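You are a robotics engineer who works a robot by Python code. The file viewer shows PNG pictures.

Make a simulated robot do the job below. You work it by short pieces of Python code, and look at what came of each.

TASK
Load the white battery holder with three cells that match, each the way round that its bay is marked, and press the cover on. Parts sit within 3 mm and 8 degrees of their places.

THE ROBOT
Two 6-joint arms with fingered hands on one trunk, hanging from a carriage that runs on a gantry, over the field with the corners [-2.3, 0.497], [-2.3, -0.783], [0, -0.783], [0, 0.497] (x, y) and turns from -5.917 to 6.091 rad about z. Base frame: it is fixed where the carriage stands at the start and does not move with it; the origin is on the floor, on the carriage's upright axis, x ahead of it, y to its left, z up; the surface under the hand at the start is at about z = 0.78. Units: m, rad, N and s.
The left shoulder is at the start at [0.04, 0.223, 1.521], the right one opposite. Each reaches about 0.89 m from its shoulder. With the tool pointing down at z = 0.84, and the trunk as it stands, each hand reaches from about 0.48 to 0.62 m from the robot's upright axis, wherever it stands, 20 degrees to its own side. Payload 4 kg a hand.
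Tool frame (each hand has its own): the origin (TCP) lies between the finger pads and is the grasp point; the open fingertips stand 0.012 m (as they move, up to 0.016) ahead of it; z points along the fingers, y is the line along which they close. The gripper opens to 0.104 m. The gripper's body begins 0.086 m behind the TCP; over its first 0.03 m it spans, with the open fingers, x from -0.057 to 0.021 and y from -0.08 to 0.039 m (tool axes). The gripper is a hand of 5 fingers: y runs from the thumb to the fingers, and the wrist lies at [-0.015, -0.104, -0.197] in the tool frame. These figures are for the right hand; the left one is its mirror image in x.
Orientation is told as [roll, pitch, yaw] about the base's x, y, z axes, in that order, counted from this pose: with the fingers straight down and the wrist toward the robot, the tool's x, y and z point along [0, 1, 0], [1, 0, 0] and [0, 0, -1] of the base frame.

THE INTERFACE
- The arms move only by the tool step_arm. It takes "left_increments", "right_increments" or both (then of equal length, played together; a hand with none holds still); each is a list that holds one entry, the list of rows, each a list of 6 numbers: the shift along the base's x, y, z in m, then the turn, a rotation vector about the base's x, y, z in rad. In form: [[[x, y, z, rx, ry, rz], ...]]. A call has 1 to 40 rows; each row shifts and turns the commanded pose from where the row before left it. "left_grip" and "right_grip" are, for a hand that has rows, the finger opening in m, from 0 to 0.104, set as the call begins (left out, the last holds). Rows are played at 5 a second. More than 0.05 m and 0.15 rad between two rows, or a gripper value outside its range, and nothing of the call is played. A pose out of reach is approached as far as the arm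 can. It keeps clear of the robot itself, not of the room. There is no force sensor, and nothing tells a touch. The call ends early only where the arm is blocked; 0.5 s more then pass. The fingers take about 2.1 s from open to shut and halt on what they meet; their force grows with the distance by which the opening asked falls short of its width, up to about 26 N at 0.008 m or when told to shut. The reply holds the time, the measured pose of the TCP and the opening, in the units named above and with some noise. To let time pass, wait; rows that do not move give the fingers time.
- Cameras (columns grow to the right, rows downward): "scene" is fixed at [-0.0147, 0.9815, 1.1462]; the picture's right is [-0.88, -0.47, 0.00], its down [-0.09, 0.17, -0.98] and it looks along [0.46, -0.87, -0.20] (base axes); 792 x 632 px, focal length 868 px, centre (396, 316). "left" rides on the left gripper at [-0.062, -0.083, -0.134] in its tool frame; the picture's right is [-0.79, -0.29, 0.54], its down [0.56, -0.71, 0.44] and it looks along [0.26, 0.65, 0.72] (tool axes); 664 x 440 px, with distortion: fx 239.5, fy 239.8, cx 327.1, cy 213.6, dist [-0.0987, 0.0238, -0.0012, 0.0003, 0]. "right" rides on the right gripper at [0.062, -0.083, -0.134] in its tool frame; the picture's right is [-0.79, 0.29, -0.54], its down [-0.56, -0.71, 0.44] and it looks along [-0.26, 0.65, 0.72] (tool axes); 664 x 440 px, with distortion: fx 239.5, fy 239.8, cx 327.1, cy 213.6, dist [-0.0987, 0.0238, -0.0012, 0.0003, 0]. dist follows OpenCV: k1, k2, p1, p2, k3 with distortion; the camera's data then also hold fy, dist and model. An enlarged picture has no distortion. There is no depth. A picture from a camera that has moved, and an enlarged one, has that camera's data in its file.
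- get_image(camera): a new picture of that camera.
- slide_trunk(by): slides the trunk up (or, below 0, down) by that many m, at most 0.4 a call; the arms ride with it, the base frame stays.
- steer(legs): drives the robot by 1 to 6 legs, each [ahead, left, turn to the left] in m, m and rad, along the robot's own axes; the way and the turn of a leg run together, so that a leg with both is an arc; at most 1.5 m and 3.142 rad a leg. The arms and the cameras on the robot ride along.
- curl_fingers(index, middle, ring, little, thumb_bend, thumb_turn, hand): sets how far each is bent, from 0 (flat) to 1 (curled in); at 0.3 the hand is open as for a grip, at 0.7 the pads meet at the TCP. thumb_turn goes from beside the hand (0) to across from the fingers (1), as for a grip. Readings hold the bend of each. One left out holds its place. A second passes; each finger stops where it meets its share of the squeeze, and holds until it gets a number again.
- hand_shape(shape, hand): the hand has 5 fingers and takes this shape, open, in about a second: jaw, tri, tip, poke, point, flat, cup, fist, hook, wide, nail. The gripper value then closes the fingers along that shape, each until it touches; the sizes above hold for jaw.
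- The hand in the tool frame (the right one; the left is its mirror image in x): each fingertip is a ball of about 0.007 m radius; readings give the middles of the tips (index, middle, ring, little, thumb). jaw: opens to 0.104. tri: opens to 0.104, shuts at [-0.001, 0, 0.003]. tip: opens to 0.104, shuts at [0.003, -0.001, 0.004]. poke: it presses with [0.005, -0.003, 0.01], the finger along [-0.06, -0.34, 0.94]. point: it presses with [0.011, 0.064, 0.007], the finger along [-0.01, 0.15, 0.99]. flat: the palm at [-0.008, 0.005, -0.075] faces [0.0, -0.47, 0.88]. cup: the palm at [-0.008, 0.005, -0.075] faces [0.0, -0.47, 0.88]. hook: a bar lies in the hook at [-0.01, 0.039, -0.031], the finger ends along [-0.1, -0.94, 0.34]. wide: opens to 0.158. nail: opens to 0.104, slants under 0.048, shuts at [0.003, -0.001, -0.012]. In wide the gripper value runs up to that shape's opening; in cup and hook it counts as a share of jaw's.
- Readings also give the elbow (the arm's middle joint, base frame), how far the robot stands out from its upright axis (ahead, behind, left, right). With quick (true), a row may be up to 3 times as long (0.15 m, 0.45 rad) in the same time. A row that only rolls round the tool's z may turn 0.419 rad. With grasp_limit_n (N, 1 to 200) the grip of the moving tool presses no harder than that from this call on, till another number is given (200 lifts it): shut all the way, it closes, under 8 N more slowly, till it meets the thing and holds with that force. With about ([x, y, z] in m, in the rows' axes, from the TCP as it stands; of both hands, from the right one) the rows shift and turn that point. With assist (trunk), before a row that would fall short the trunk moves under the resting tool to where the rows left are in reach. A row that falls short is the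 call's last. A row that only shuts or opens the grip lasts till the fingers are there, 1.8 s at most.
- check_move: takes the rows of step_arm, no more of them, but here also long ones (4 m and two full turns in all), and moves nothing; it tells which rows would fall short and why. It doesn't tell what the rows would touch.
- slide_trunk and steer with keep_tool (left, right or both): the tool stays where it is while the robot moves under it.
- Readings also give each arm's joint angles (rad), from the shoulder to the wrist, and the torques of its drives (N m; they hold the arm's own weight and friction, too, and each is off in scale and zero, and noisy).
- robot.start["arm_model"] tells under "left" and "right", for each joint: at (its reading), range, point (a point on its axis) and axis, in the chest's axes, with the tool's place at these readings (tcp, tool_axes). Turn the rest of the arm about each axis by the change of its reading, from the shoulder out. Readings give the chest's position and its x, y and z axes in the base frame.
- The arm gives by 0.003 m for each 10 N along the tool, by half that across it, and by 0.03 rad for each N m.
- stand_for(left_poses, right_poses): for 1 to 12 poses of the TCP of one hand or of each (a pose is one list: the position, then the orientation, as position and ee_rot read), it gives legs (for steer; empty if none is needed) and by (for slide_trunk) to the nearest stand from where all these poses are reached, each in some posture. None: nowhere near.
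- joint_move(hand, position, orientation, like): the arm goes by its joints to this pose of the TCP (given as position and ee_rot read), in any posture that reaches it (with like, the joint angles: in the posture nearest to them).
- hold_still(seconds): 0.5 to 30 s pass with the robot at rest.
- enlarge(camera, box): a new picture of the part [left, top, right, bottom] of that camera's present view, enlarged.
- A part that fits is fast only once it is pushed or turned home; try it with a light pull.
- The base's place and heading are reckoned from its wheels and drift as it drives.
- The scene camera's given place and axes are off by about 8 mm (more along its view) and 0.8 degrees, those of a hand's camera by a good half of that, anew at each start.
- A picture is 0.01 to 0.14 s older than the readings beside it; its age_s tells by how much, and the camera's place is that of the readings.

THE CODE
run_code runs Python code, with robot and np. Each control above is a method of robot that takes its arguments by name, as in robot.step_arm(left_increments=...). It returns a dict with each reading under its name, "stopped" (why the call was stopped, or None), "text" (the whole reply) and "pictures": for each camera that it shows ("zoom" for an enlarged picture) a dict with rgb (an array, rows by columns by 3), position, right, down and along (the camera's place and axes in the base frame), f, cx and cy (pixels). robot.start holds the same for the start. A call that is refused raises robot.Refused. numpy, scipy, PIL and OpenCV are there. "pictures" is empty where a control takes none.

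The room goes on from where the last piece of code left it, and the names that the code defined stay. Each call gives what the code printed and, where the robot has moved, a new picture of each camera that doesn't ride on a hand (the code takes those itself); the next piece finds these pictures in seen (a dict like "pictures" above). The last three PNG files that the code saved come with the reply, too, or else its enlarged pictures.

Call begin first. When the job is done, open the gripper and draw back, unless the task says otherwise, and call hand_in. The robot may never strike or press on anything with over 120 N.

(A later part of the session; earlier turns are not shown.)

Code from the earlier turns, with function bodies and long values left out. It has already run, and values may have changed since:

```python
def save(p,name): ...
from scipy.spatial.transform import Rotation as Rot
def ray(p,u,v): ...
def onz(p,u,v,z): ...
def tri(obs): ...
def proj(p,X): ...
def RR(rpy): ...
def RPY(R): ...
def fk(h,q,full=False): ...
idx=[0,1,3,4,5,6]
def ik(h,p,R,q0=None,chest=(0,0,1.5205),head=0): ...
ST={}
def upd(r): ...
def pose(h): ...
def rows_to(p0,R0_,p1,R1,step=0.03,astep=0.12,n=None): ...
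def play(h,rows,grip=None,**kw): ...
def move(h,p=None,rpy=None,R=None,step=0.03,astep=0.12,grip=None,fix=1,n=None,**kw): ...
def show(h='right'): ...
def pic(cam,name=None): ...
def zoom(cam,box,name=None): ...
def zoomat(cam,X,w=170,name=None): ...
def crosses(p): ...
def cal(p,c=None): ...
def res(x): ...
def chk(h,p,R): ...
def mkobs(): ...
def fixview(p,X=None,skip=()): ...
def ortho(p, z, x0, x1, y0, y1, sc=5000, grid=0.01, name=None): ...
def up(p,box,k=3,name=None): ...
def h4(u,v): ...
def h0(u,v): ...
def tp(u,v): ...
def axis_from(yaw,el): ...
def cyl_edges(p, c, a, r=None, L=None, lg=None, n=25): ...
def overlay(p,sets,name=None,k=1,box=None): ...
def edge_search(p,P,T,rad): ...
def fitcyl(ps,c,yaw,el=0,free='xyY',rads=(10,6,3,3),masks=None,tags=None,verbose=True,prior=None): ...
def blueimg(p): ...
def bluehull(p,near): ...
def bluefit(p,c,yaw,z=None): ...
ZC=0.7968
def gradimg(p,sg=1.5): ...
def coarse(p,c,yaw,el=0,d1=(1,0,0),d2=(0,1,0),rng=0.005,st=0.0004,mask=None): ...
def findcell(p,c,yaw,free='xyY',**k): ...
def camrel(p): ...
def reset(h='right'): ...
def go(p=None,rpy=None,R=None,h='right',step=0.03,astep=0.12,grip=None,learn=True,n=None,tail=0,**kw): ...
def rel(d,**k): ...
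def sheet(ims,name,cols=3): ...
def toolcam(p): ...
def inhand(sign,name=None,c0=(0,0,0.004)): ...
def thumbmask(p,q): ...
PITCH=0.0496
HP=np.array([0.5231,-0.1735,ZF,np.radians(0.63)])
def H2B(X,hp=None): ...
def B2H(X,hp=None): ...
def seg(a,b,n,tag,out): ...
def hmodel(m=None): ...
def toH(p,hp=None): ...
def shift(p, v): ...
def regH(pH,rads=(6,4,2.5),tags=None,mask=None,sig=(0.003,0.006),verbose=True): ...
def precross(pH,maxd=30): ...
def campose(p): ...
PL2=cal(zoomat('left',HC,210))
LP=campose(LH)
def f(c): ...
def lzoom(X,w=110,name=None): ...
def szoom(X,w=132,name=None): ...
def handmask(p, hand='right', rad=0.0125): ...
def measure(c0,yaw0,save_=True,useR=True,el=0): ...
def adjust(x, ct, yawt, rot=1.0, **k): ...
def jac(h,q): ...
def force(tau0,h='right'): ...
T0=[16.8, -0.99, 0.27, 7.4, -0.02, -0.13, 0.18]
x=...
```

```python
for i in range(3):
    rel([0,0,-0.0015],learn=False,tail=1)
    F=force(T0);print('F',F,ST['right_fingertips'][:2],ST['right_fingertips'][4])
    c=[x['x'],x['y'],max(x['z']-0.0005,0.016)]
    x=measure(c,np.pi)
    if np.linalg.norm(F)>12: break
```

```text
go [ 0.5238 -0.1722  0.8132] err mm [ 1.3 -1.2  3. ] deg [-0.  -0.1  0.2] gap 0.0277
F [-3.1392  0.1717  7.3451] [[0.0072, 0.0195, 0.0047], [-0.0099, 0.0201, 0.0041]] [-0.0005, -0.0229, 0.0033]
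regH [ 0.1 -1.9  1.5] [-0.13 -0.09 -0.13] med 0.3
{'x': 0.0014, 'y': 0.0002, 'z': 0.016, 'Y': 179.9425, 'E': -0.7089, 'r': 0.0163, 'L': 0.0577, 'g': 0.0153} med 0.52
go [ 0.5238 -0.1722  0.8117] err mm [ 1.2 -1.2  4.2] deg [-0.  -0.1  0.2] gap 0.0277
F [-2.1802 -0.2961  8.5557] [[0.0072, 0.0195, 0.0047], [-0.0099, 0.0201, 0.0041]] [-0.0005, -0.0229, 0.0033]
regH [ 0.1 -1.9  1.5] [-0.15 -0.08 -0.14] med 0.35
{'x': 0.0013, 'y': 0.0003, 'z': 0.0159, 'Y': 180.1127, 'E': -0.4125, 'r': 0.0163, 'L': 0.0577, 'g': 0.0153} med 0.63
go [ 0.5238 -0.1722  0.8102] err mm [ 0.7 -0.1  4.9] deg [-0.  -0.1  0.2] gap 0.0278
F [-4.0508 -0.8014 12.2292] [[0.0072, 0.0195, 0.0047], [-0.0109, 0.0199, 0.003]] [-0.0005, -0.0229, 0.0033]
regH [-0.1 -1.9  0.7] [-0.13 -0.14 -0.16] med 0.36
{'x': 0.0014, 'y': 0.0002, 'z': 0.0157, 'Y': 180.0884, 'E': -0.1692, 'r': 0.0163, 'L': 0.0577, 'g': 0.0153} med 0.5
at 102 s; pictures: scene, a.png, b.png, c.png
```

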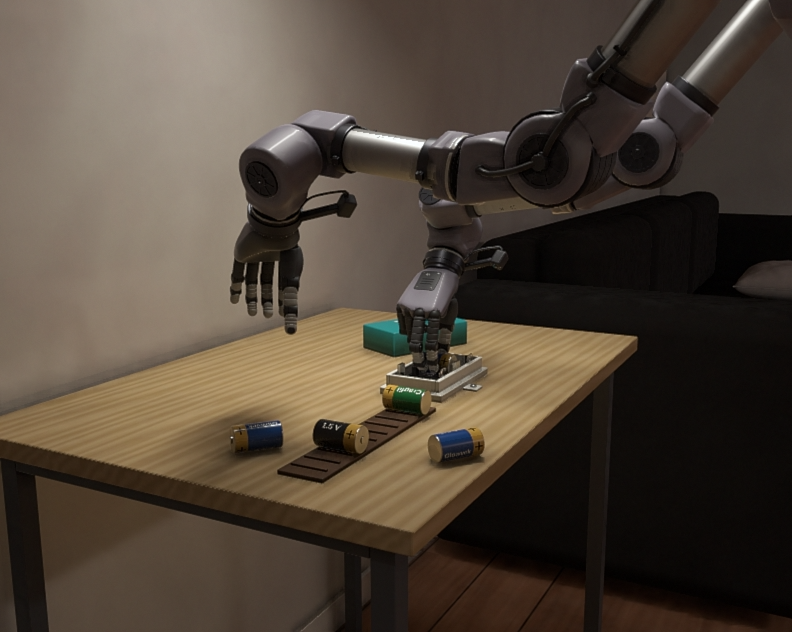

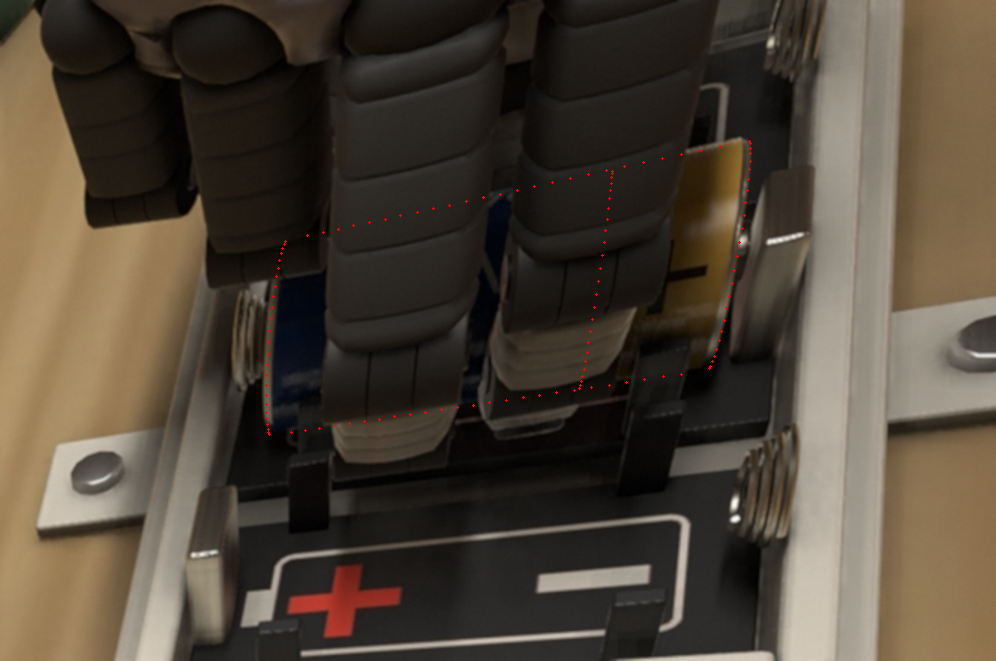

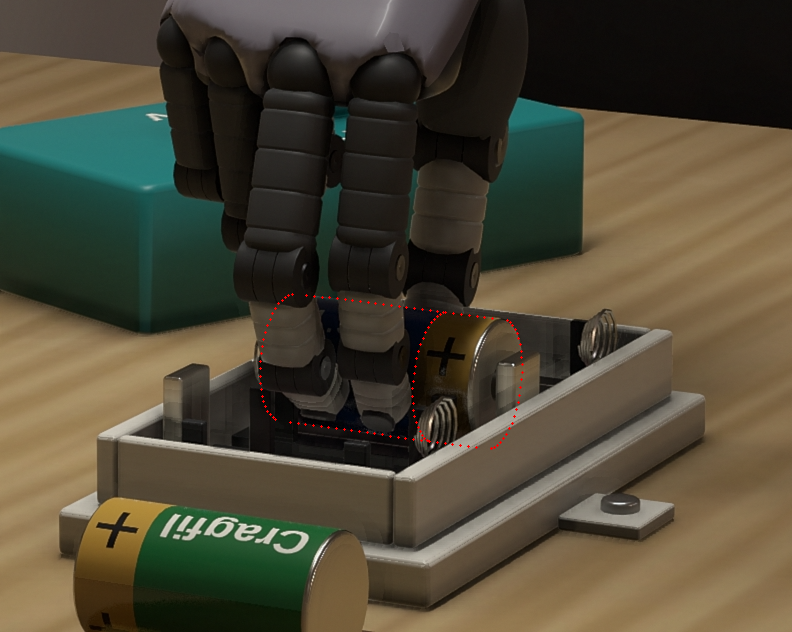

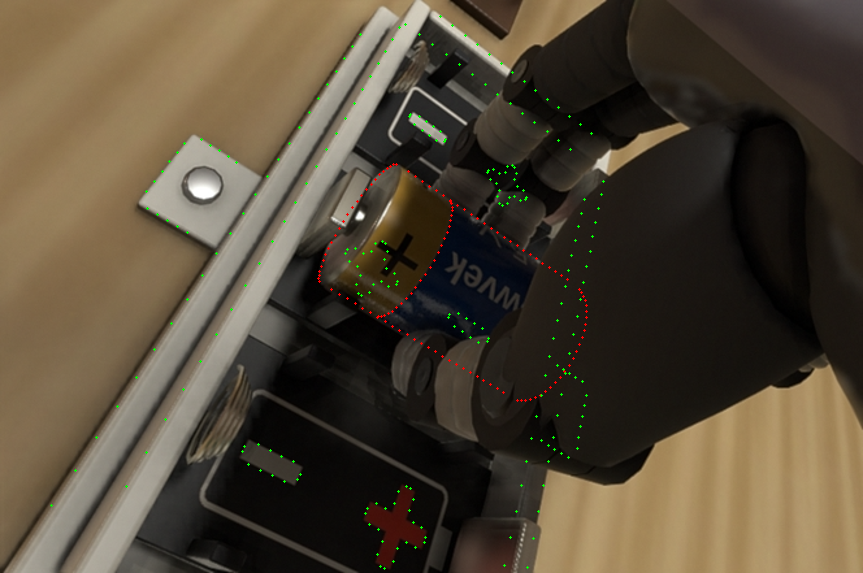

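```python
rel([0,0,0.004],learn=False,tail=1); print(force(T0))
r=play('right',[[0.]*6]*5,grip=0.039); print(r['right_finger_gap'],r['right_fingertips'])
rel([0,0,0.03],step=0.006,learn=False)
rel([0,0,0.07])
go([0.56,-0.20,0.93])
def measure_free(c0,yaw0,name=True):
    c0=np.array(c0,float)
    Lz=lzoom(c0*[0,1,1],140); Sz=szoom([0,0,0.03])
    Rz=toH(cal(zoomat('right',H2B([0,0,0.01])[0],300))); Rz,v=regH(Rz,rads=(6,4,2.5))
    ps=[Lz,Sz,Rz]
    x,E=fitcyl(ps,c0,yaw0,0,free='xyzYE',rads=(6,4,3,3),prior=dict(Y=0.01,E=0.01))
    overlay(Lz,[E[0]],'a.png',k=1.5);overlay(Sz,[E[1]],'b.png');overlay(Rz,[E[2]],'c.png',k=1.3)
    return x
x=measure_free([0.001,0,0.016],np.pi)
```

```text
go [ 0.5238 -0.1722  0.8142] err mm [0.3 0.2 1.2] deg [-0.1 -0.1  0.2] gap 0.0277
[-2.3705 -1.1323  5.8932]
0.0384 [[0.0078, 0.0264, 0.0042], [-0.0104, 0.0262, 0.0041], [-0.0257, -0.0068, -0.0558], [-0.0418, -0.011, -0.0621], [0.0012, -0.0269, 0.0031]]
go [ 0.5238 -0.1722  0.8442] err mm [ 0.3 -0.5 -1.8] deg [-0.1 -0.1  0.2] gap 0.0384
go [ 0.5238 -0.1722  0.9142] err mm [-0.9 -0.1  0.1] deg [-0.1 -0.1  0.2] gap 0.0384
go [ 0.56 -0.2   0.93] err mm [ 0.1  2.9 -0.3] deg [-0.1 -0.1  0.2] gap 0.0384
regH [ 1.4 -1.1 -0.4] [-0.36 -0.34 -0.23] med 0.25
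{'x': 0.0011, 'y': -0.0004, 'z': 0.0159, 'Y': 178.8403, 'E': 0.4701, 'r': 0.0163, 'L': 0.0577, 'g': 0.0153} med 0.74
at 109 s; pictures: scene, a.png, b.png, c.png
```

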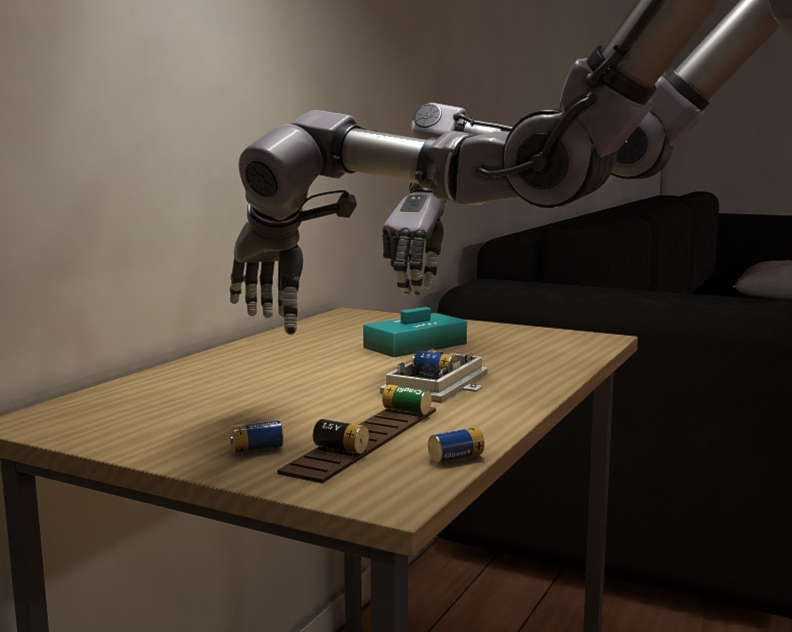

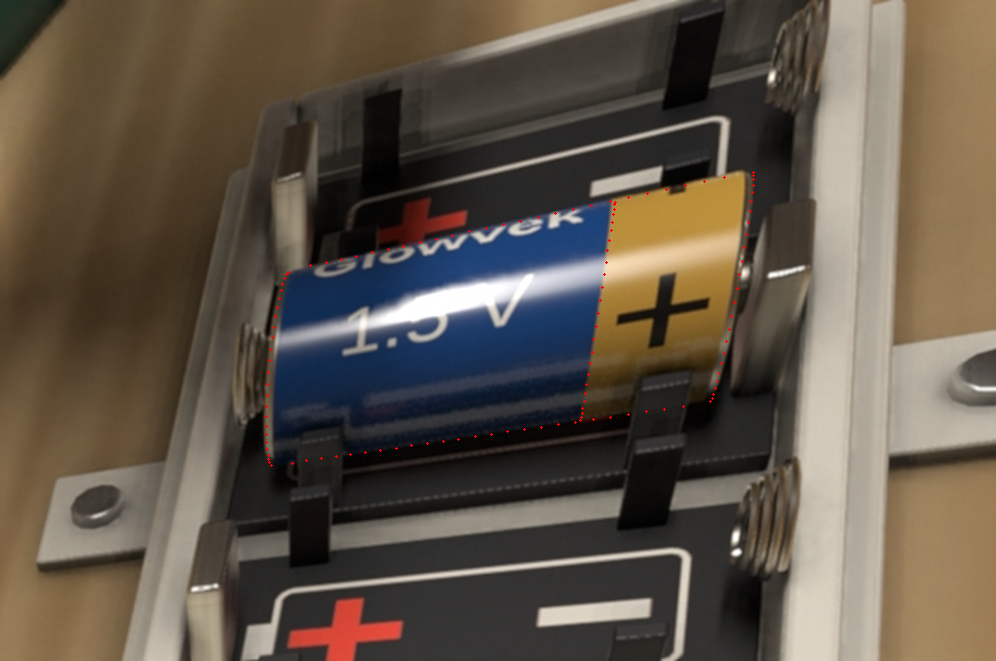

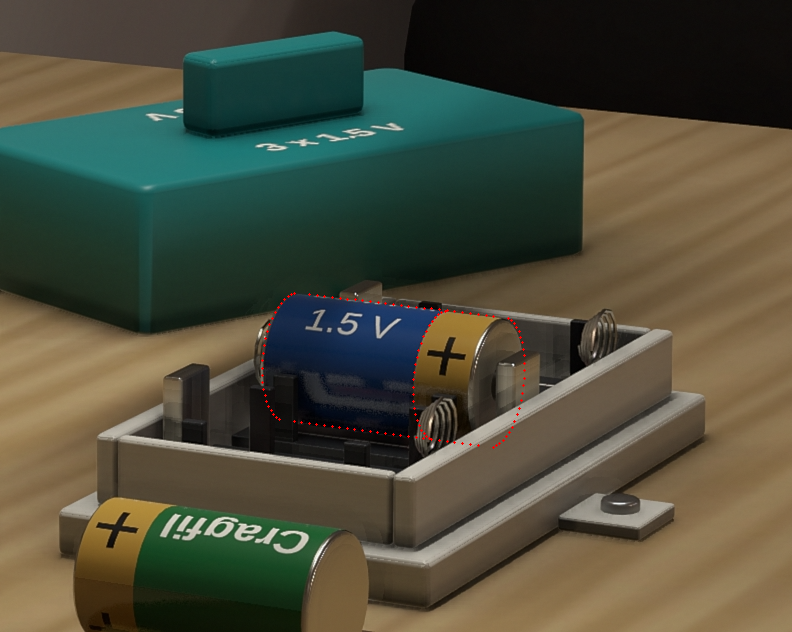

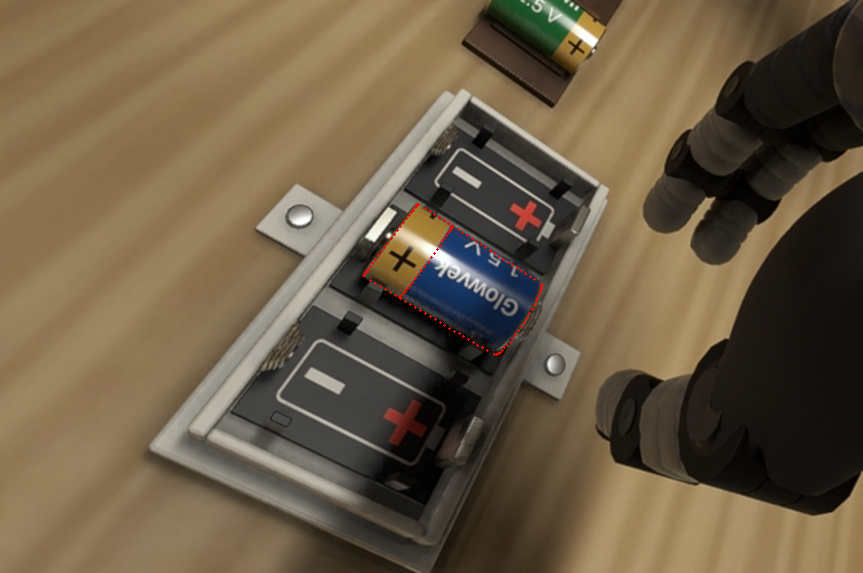

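```python
go([0.52,-0.30,0.95],[0,0,30],grip=0.055)
r=upd(robot.steer(legs=[[-0.09,0.48,0]])); reset(); reset('left'); show(); show('left'); print(ST['stands out'],ST['left_elbow'])
cb=np.array([0.367,0.1043,ZC]); yb=np.radians(-123.8)
Rg=RR(np.radians([0,0,-33.8]))
for z in (0.93,0.80):
    print(ik('right',[cb[0],cb[1],z],Rg,ST['right_joint angles'],chest=ST['chest position'])); print(chk('right',np.array([cb[0],cb[1],z]),Rg))
```

```text
go [ 0.52 -0.3   0.95] err mm [ 1.1 -0.3  0.2] deg [ 0.3 -0.3 -0.1] gap 0.054
right [0.4369 0.1875 0.9487] [ 0.2 -0.2 29.9] gap 0.054 q [0.192, 0.113, 0.0, 1.775, 0.424, -1.386, -0.468] chest [-0.0868, 0.4395, 1.4041] base [-0.089, 0.441, -0.009]
left [0.5396 0.5657 0.9202] [ -0.2  -0.2 -45.4] gap 0.1036 q [0.559, -0.131, 0.0, 1.152, 0.332, -1.236, -0.777] chest [-0.0868, 0.4395, 1.4041] base [-0.089, 0.441, -0.009]
[0.713, 0.094, 0.286, 0.362] [0.1614, 0.6183, 1.1252]
(array([-0.0392,  0.0281,  0.    ,  1.8585, -0.3326, -1.2809,  0.6061]), np.float64(1.2030739501644481e-09), np.float64(0.4294930139606459))
every row is in reach
right fingertips at the last pose, as now bent (base frame): [[0.399, 0.091, 0.928], [0.389, 0.075, 0.928], [0.346, 0.084, 0.988], [0.334, 0.073, 0.994], [0.336, 0.122, 0.929]]
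(array([-0.0407,  0.0243,  0.    ,  1.4194, -0.4259, -0.8703,  0.79  ]), np.float64(6.801132160259773e-14), np.float64(0.4257752786452853))
every row is in reach
right fingertips at the last pose, as now bent (base frame): [[0.399, 0.091, 0.797], [0.389, 0.075, 0.797], [0.346, 0.084, 0.857], [0.334, 0.073, 0.863], [0.336, 0.122, 0.798]]
at 115 s; pictures: scene
```

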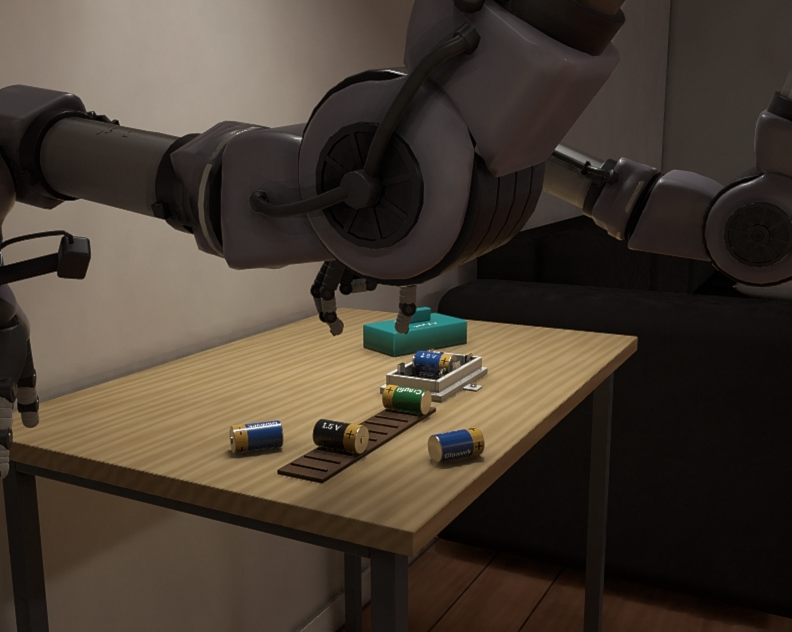

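```python
def fmask(p):
    def m(q):
        x=(q[:,0]-p['cx'])/p['f'];y=(q[:,1]-p['cy'])/p['f']
        return 1.0*(((x-0.10)+(y-0.22)*0.55<0)&~((x>-0.16)&(y>0.36)))
    return m
def findcell2(p,c,yaw,rng=0.005):
    m=fmask(p); c=coarse(p,c,yaw,mask=m,rng=rng)
    return fitcyl([p],c,yaw,free='xyY',rads=(8,5,3),masks=[m])
ims=[];est=[]
for z in (0.93,0.90,0.87,0.85):
    go([cb[0],cb[1],z],R=Rg)
    p=cal(zoomat('right',cb,180))
    x,E=findcell2(p,cb,yb,0.008); ims.append(overlay(p,E,k=0.8)); est.append([x['x'],x['y'],x['Y']])
    cb[:2]=np.mean(est,0)[:2]; yb=np.mean(est,0)[2]
sheet(ims,'a.png',2); print(cb,np.degrees(yb))
```

```text
go [0.367  0.1043 0.93  ] err mm [ 0.2 -1.8  1.3] deg [-0.1  0.1 -0.1] gap 0.054
{'x': 0.3667, 'y': 0.1016, 'z': 0.7968, 'Y': -123.8293, 'E': 0.0, 'r': 0.0163, 'L': 0.0577, 'g': 0.0153} med 0.28
go [0.3667 0.1016 0.9   ] err mm [ 0.5 -1.7  0.6] deg [-0.1  0.1 -0.1] gap 0.054
{'x': 0.3674, 'y': 0.1025, 'z': 0.7968, 'Y': -123.5499, 'E': 0.0, 'r': 0.0163, 'L': 0.0577, 'g': 0.0153} med 0.28
go [0.3671 0.1021 0.87  ] err mm [-0.6 -0.5  2.1] deg [-0.1  0.1 -0.1] gap 0.054
{'x': 0.366, 'y': 0.1023, 'z': 0.7968, 'Y': -123.7562, 'E': 0.0, 'r': 0.0163, 'L': 0.0577, 'g': 0.0153} med 0.43
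go [0.3667 0.1021 0.85  ] err mm [-2.1 -0.6  0.9] deg [-0.1  0.1 -0.1] gap 0.054
{'x': 0.3665, 'y': 0.1039, 'z': 0.7968, 'Y': -123.9739, 'E': 0.0, 'r': 0.0163, 'L': 0.0577, 'g': 0.0153} med 0.47
[0.3666 0.1026 0.7968] -123.77729249662882
at 120 s; pictures: scene, a.png
```

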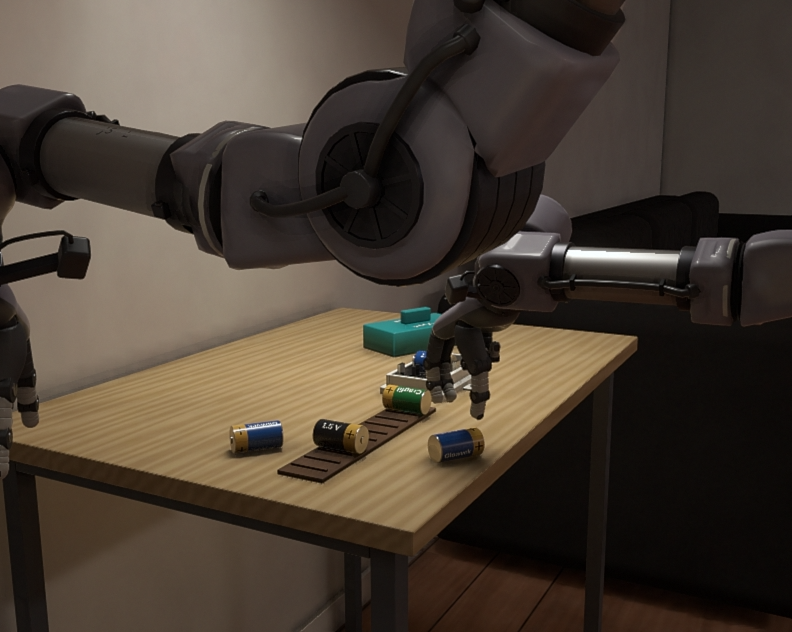

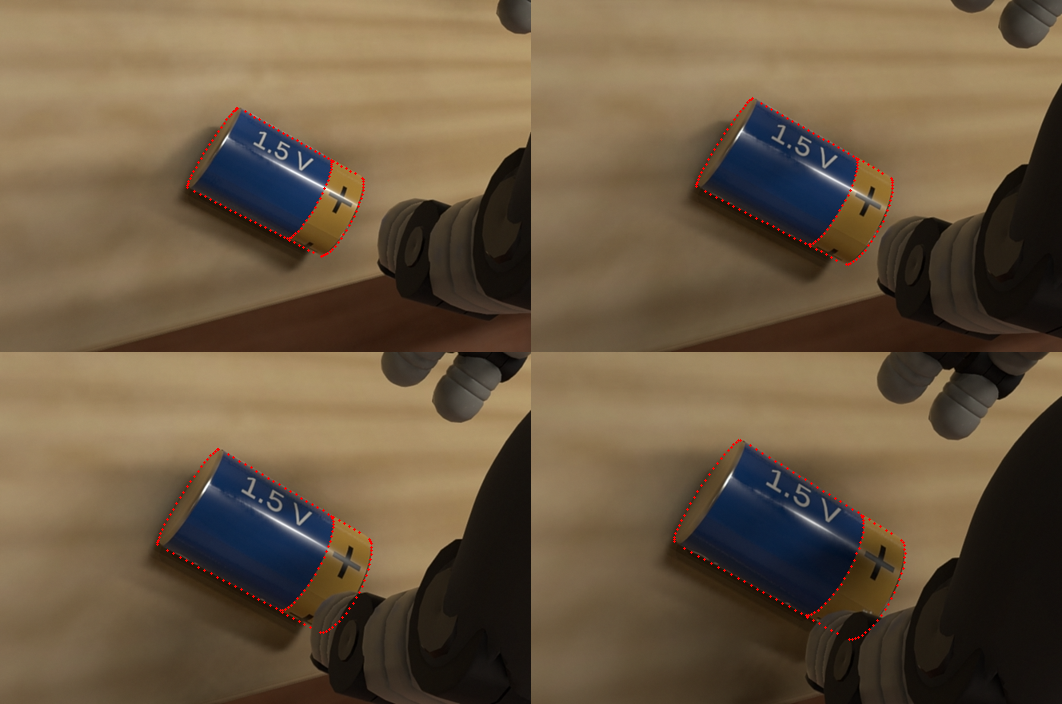

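```python
def descend(cb,yb,Rg,zs=(0.835,0.82,0.81,0.8015)):
    ims=[]
    for z in zs:
        go([cb[0],cb[1],z],R=Rg,step=0.01)
        p=cal(zoomat('right',cb,200))
        x,E=findcell2(p,cb,yb); ims.append(overlay(p,E,k=0.8))
        if np.hypot(x['x']-cb[0],x['y']-cb[1])>0.0035 or abs(x['Y']-yb)>0.06: print('check');break
    sheet(ims,'a.png',2)
descend(cb,yb,Rg)
Z=zoom('scene',[385,380,517,485],'b.png')
```

```text
go [0.3666 0.1026 0.835 ] err mm [-0.9  0.   0.1] deg [-0.1  0.1 -0.1] gap 0.054
{'x': 0.3661, 'y': 0.1032, 'z': 0.7968, 'Y': -124.1146, 'E': 0.0, 'r': 0.0163, 'L': 0.0577, 'g': 0.0153} med 0.33
go [0.3666 0.1026 0.82  ] err mm [-0.8  0.  -1.6] deg [ 0.2 -0.2 -0. ] gap 0.054
{'x': 0.3663, 'y': 0.1049, 'z': 0.7968, 'Y': -124.692, 'E': 0.0, 'r': 0.0163, 'L': 0.0577, 'g': 0.0153} med 0.27
go [0.3666 0.1026 0.81  ] err mm [ 0.2 -0.1  0.1] deg [ 0.2 -0.3 -0. ] gap 0.054
{'x': 0.3674, 'y': 0.1036, 'z': 0.7968, 'Y': -124.505, 'E': 0.0, 'r': 0.0163, 'L': 0.0577, 'g': 0.0153} med 0.4
go [0.3666 0.1026 0.8015] err mm [-0.  -1.4  0.5] deg [ 0.2 -0.3 -0. ] gap 0.054
{'x': 0.3685, 'y': 0.107, 'z': 0.7968, 'Y': -124.2147, 'E': 0.0, 'r': 0.0163, 'L': 0.0577, 'g': 0.0153} med 0.27
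check
at 123 s; pictures: scene, a.png, b.png
```

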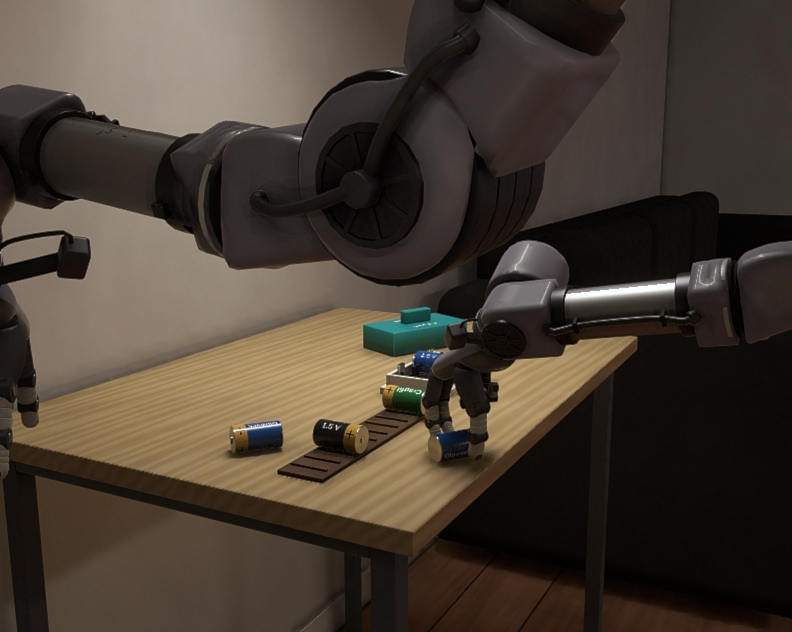

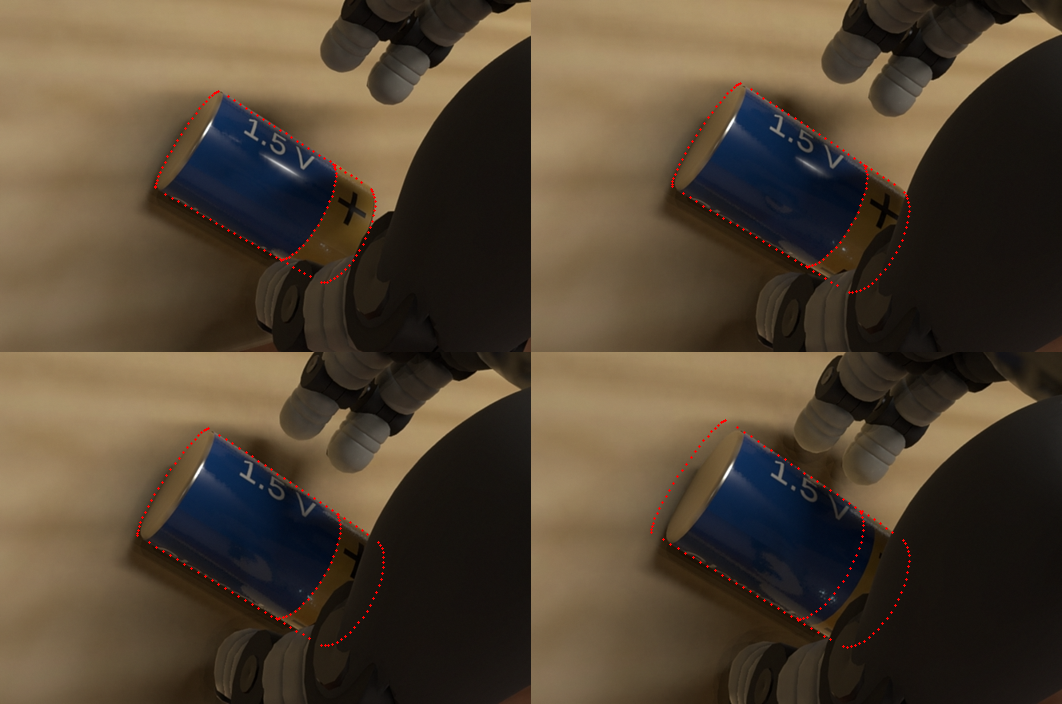

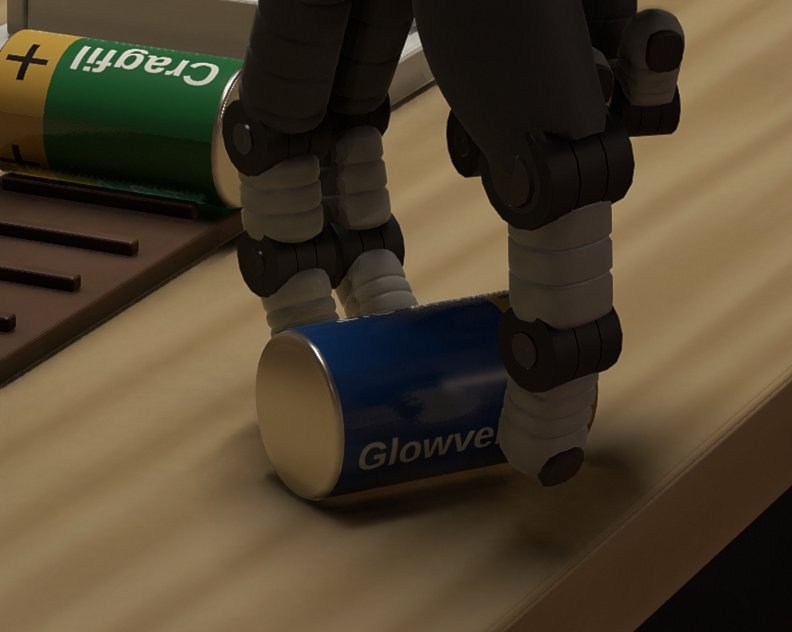

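```python
go([0.3667,0.1033,0.8012],[0,0,-34.1])
r=play('right',[[0.]*6],grip=0.0,grasp_limit_n=12); r=play('right',[[0.]*6]*4)
print(r['right_finger_gap'],r['right_fingertips'])
rel([0,0,0.02],step=0.007)
rel([0,0,0.09],step=0.02)
print(ST['right_finger_gap'],ST['right_fingertips'])
x,p=inhand(-1,'a.png')
```

```text
go [0.3667 0.1033 0.8012] err mm [-1.4 -0.5 -1.5] deg [ 0.  -0.2  0.2] gap 0.054
0.0289 [[0.0068, 0.0208, 0.0032], [-0.0107, 0.021, 0.0041], [-0.0256, -0.0046, -0.0652], [-0.0422, -0.0084, -0.0693], [-0.0006, -0.0217, 0.0031]]
go [0.3665 0.1032 0.821 ] err mm [-1.  -0.3  0.4] deg [ 0.1 -0.1  0.3] gap 0.0289
go [0.3664 0.1032 0.9111] err mm [-1.2  1.3 -0.2] deg [ 0.  -0.2  0.3] gap 0.0289
0.0289 [[0.0068, 0.0208, 0.0032], [-0.0107, 0.021, 0.0041], [-0.0256, -0.0046, -0.0652], [-0.0427, -0.0073, -0.071], [-0.0006, -0.0217, 0.0031]]
{'x': 0.0017, 'y': 0.0024, 'z': 0.0075, 'Y': 181.0433, 'E': 0.6453, 'r': 0.0163, 'L': 0.0577, 'g': 0.0153} med 0.31
at 129 s; pictures: scene, a.png
```

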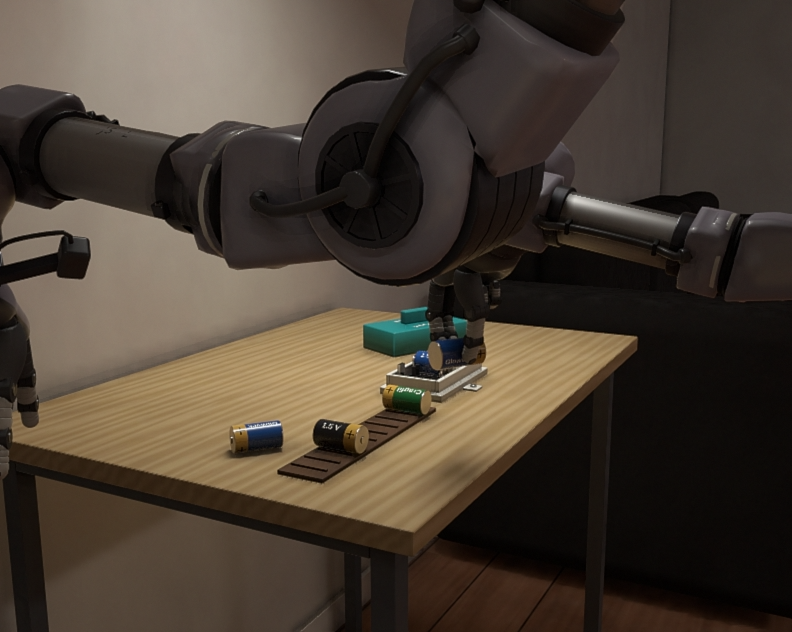

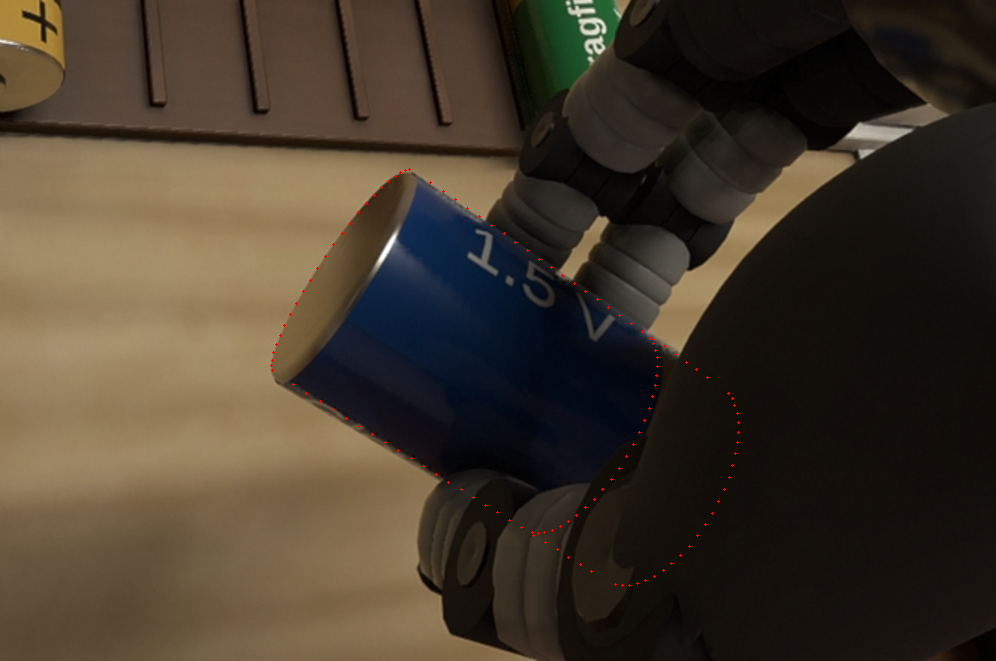

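```python
go([0.45,0.19,0.94],[0,0,30]); go([0.47,0.25,0.94],[0,0,90.6])
bx,by,bh=ST['robot x, y, heading']
def legto(x,y,hd):
    bx,by,bh=ST['robot x, y, heading']; d=Rot.from_euler('z',-bh).apply([x-bx,y-by,0]); return [float(d[0]),float(d[1]),float(hd-bh)]
r=upd(robot.steer(legs=[legto(-0.005,-0.07,0)])); reset(); reset('left'); show(); show('left')
ests=[]
def locate_holder(views):
    global HP
    es=[]
    for p_ in views:
        go(p_)
        P=cal(zoomat('right',H2B([0,0,0])[0],300)); PH=precross(toH(P),25); RH,v=regH(PH)
        # holder pose implied: base->holder transform from camera in both frames
        Rb=np.stack([P['right'],P['down'],P['along']],1);Rh=np.stack([RH['right'],RH['down'],RH['along']],1)
        Rbh=Rb@Rh.T; t=P['position']-Rbh@RH['position']
        es.append(np.r_[t,np.arctan2(Rbh[1,0],Rbh[0,0])])
    es=np.array(es);print(es);HP=es.mean(0);print('HP',HP)
    return RH
RH=locate_holder([[0.59,-0.21,0.93],[0.58,-0.20,0.925],[0.585,-0.19,0.92]])
overlay(RH,[hmodel()[0]],'b.png',k=1.3)
def locate_left():
    global LP,PL2
    PL2=cal(zoomat('left',H2B([0,0,0])[0],230)); PH=toH(PL2)
    PH=shift(PH,LCORR)
    LH,v=regH(precross(PH,20),rads=(8,5,3,2.5),sig=(0.003,0.004)); LP=campose(LH); print(LH['position'])
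    overlay(LH,[hmodel()[0]],'a.png',k=1.5)
LCORR=np.r_[-0.003,-0.002,-0.003,np.radians([0.44,-0.04,0.73])]
locate_left()
```

```text
go [0.45 0.19 0.94] err mm [0.6 0.  2.1] deg [0.  0.1 0.2] gap 0.0289
go [0.47 0.25 0.94] err mm [-1.9  0.6  0.2] deg [ 0.2 -0.2 -0.1] gap 0.0289
right [ 0.5599 -0.2459  0.9399] [-0.1 -0.2 91.5] gap 0.0289 q [0.595, 0.042, 0.0, 1.204, 0.698, -1.766, -1.456] chest [0.0005, -0.0647, 1.4027] base [0.0026, -0.0642, 0.011]
left [0.6233 0.0703 0.9194] [ -0.2  -0.1 -44.5] gap 0.1036 q [0.559, -0.131, 0.0, 1.152, 0.332, -1.236, -0.777] chest [0.0005, -0.0647, 1.4027] base [0.0026, -0.0642, 0.011]
go [ 0.59 -0.21  0.93] err mm [ 1.  -0.9  1.5] deg [-0.1 -0.   0. ] gap 0.0289
regH [-0.2 -0.4  0.9] [-0.46 -0.   -0.07] med 0.25
go [ 0.58  -0.2    0.925] err mm [ 0.4 -0.4 -0.1] deg [ 0.1 -0.1 -0. ] gap 0.0292
regH [-0.2  0.  -0.4] [-0.17 -0.22 -0.09] med 0.25
go [ 0.585 -0.19   0.92 ] err mm [0.1 0.6 2.2] deg [-0.1  0.2  0. ] gap 0.0292
regH [-0.2 -0.2  0.2] [-0.28 -0.15 -0.12] med 0.24
[[ 0.5238 -0.1722  0.7961  0.0122]
 [ 0.5237 -0.1731  0.7981  0.0125]
 [ 0.5236 -0.1714  0.7971  0.0131]]
HP [ 0.5237 -0.1722  0.7971  0.0126]
regH [-0.7  1.1  1.4] [-0.04  0.04  0.11] med 0.24
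[-0.0062  0.2552  0.2542]
at 139 s; pictures: scene, b.png, a.png
```

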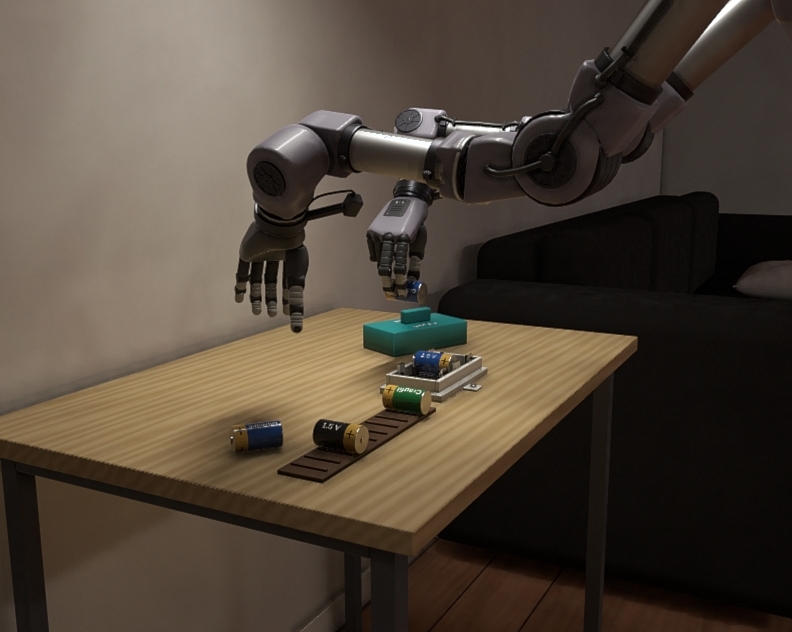

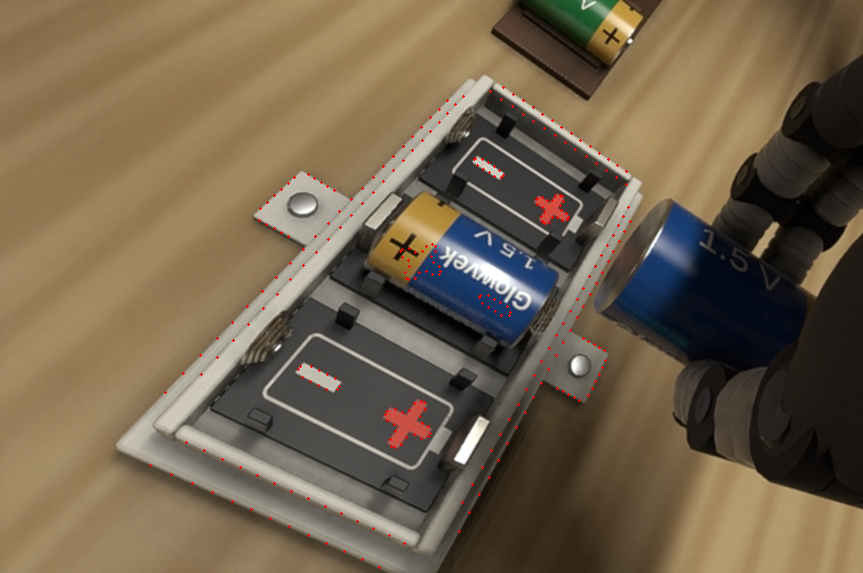

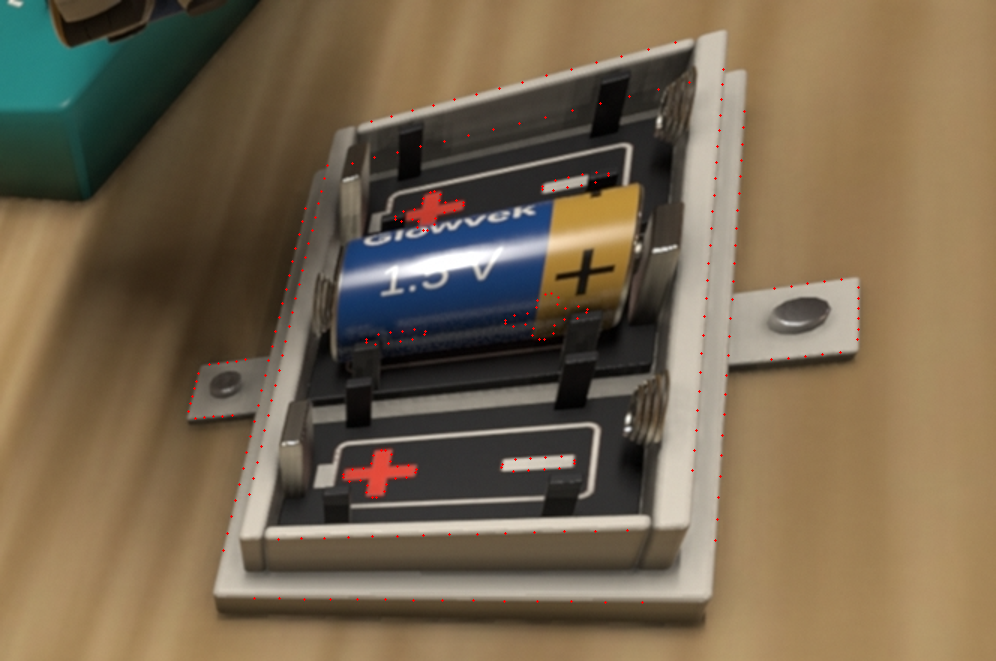

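```python
yawH=np.degrees(HP[3])
tgt=H2B([0.0023,-PITCH,0.058+0.0045])[0]
go(tgt+[0,0,0.035],[0,0,90+yawH]); go(tgt,[0,0,90+yawH],step=0.01)
x=measure([-0.0007,-PITCH,0.058],0)
x=measure([x['x'],x['y'],x['z']],x['Y'])
```

```text
go [ 0.5266 -0.2218  0.8946] err mm [-0.4  0.2  3. ] deg [ 0.2 -0.4  0.3] gap 0.0292
go [ 0.5266 -0.2218  0.8596] err mm [-2.1 -0.3 -1.4] deg [-0.1 -0.1 -0.1] gap 0.0293
regH [ 2.2  0.2 -0.3] [0.1  0.3  0.12] med 0.28
{'x': -0.0005, 'y': -0.0486, 'z': 0.057, 'Y': -1.0077, 'E': 1.7789, 'r': 0.0163, 'L': 0.0577, 'g': 0.0153} med 0.73
regH [ 2.2  0.1 -0.1] [0.   0.14 0.06] med 0.26
{'x': -0.0005, 'y': -0.0485, 'z': 0.057, 'Y': -1.1352, 'E': 1.7192, 'r': 0.0163, 'L': 0.0577, 'g': 0.0153} med 0.71
at 141 s; pictures: scene, a.png, b.png, c.png
```

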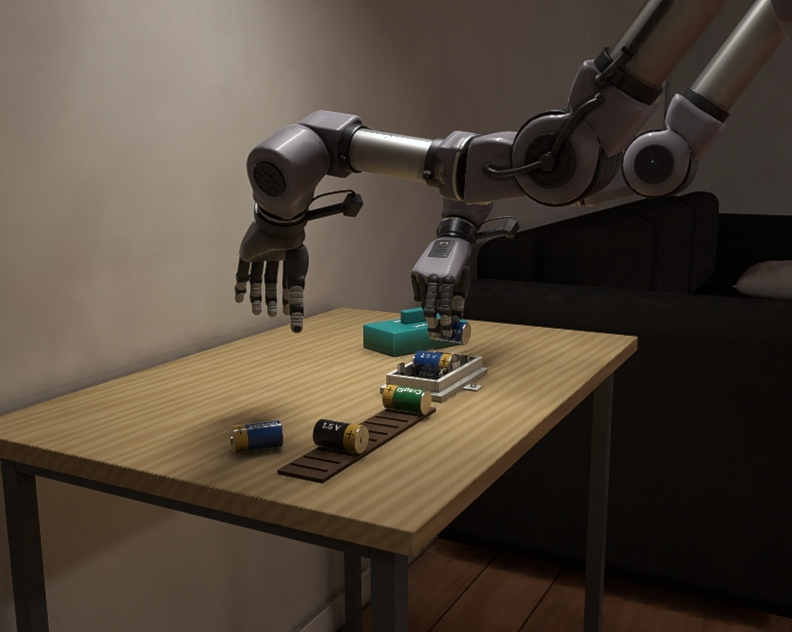

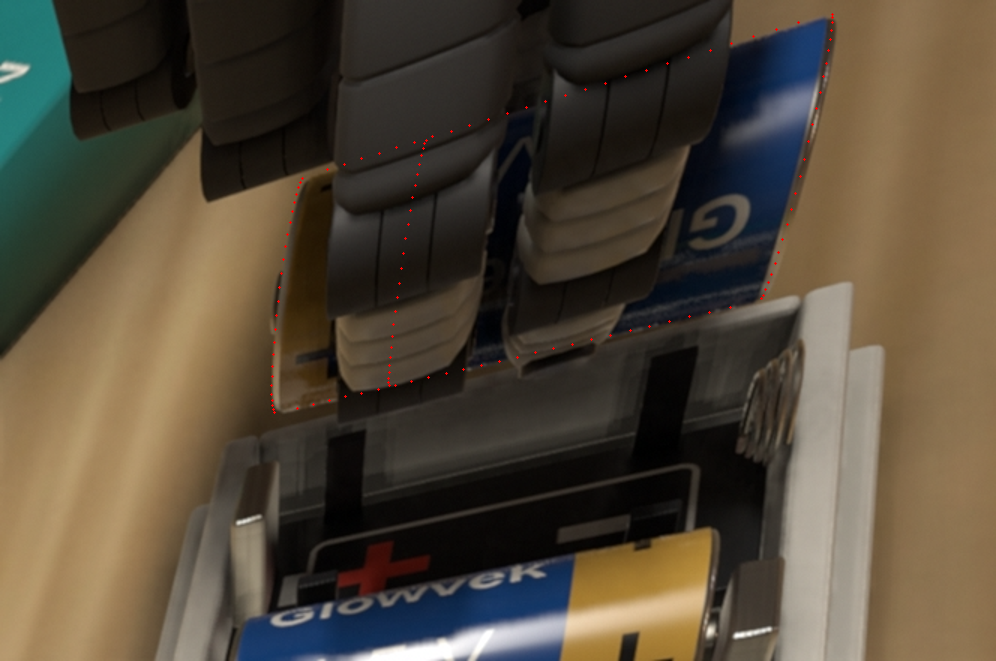

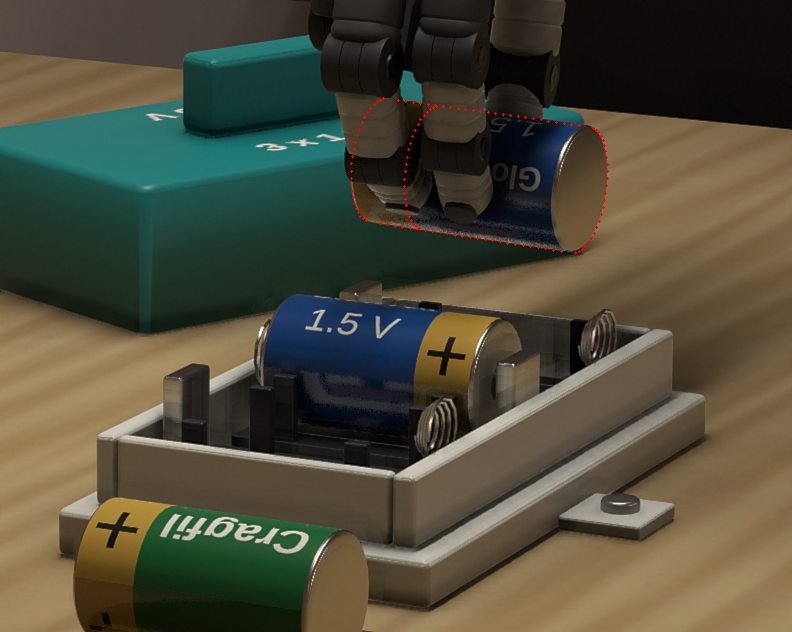

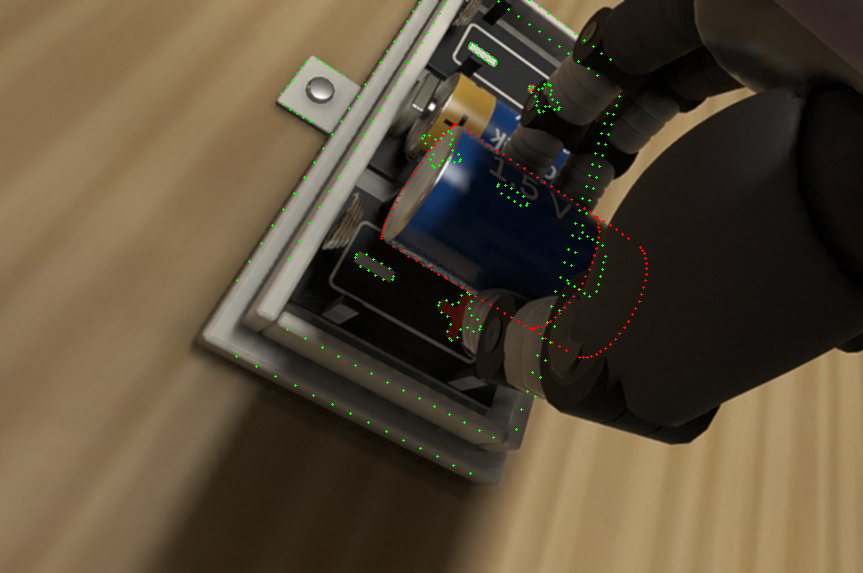

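```python
adjust(x,[-0.0003,-PITCH,0.043],0,rot=0.75)
x=measure([-0.0003,-PITCH,0.043],0); T0=list(ST['right_joint torques'])
adjust(x,[-0.0002,-PITCH,0.032],0,rot=0.5)
x=measure([-0.0003,-PITCH,0.032],0); print(force(T0))
```

```text
go [ 0.5266 -0.2229  0.8453] err mm [-0.8 -0.2  0.8] deg [ 0.1 -0.2 -0. ] gap 0.0286
regH [-2.7  0.7 -0.3] [0.16 0.67 0.01] med 0.39
{'x': 0.0009, 'y': -0.0499, 'z': 0.0445, 'Y': 0.7064, 'E': 1.7437, 'r': 0.0163, 'L': 0.0577, 'g': 0.0153} med 0.83
go [ 0.5256 -0.2226  0.8328] err mm [-1.9  0.5  0.2] deg [ 0. -0.  0.] gap 0.0287
regH [1.7 0.1 1.2] [-0.3  -0.13  0.11] med 0.31
{'x': -0.0011, 'y': -0.0496, 'z': 0.0315, 'Y': -1.0713, 'E': -1.814, 'r': 0.0163, 'L': 0.0577, 'g': 0.0153} med 0.88
[ 0.9887 -0.1429 -1.7462]
at 144 s; pictures: scene, a.png, b.png, c.png
```

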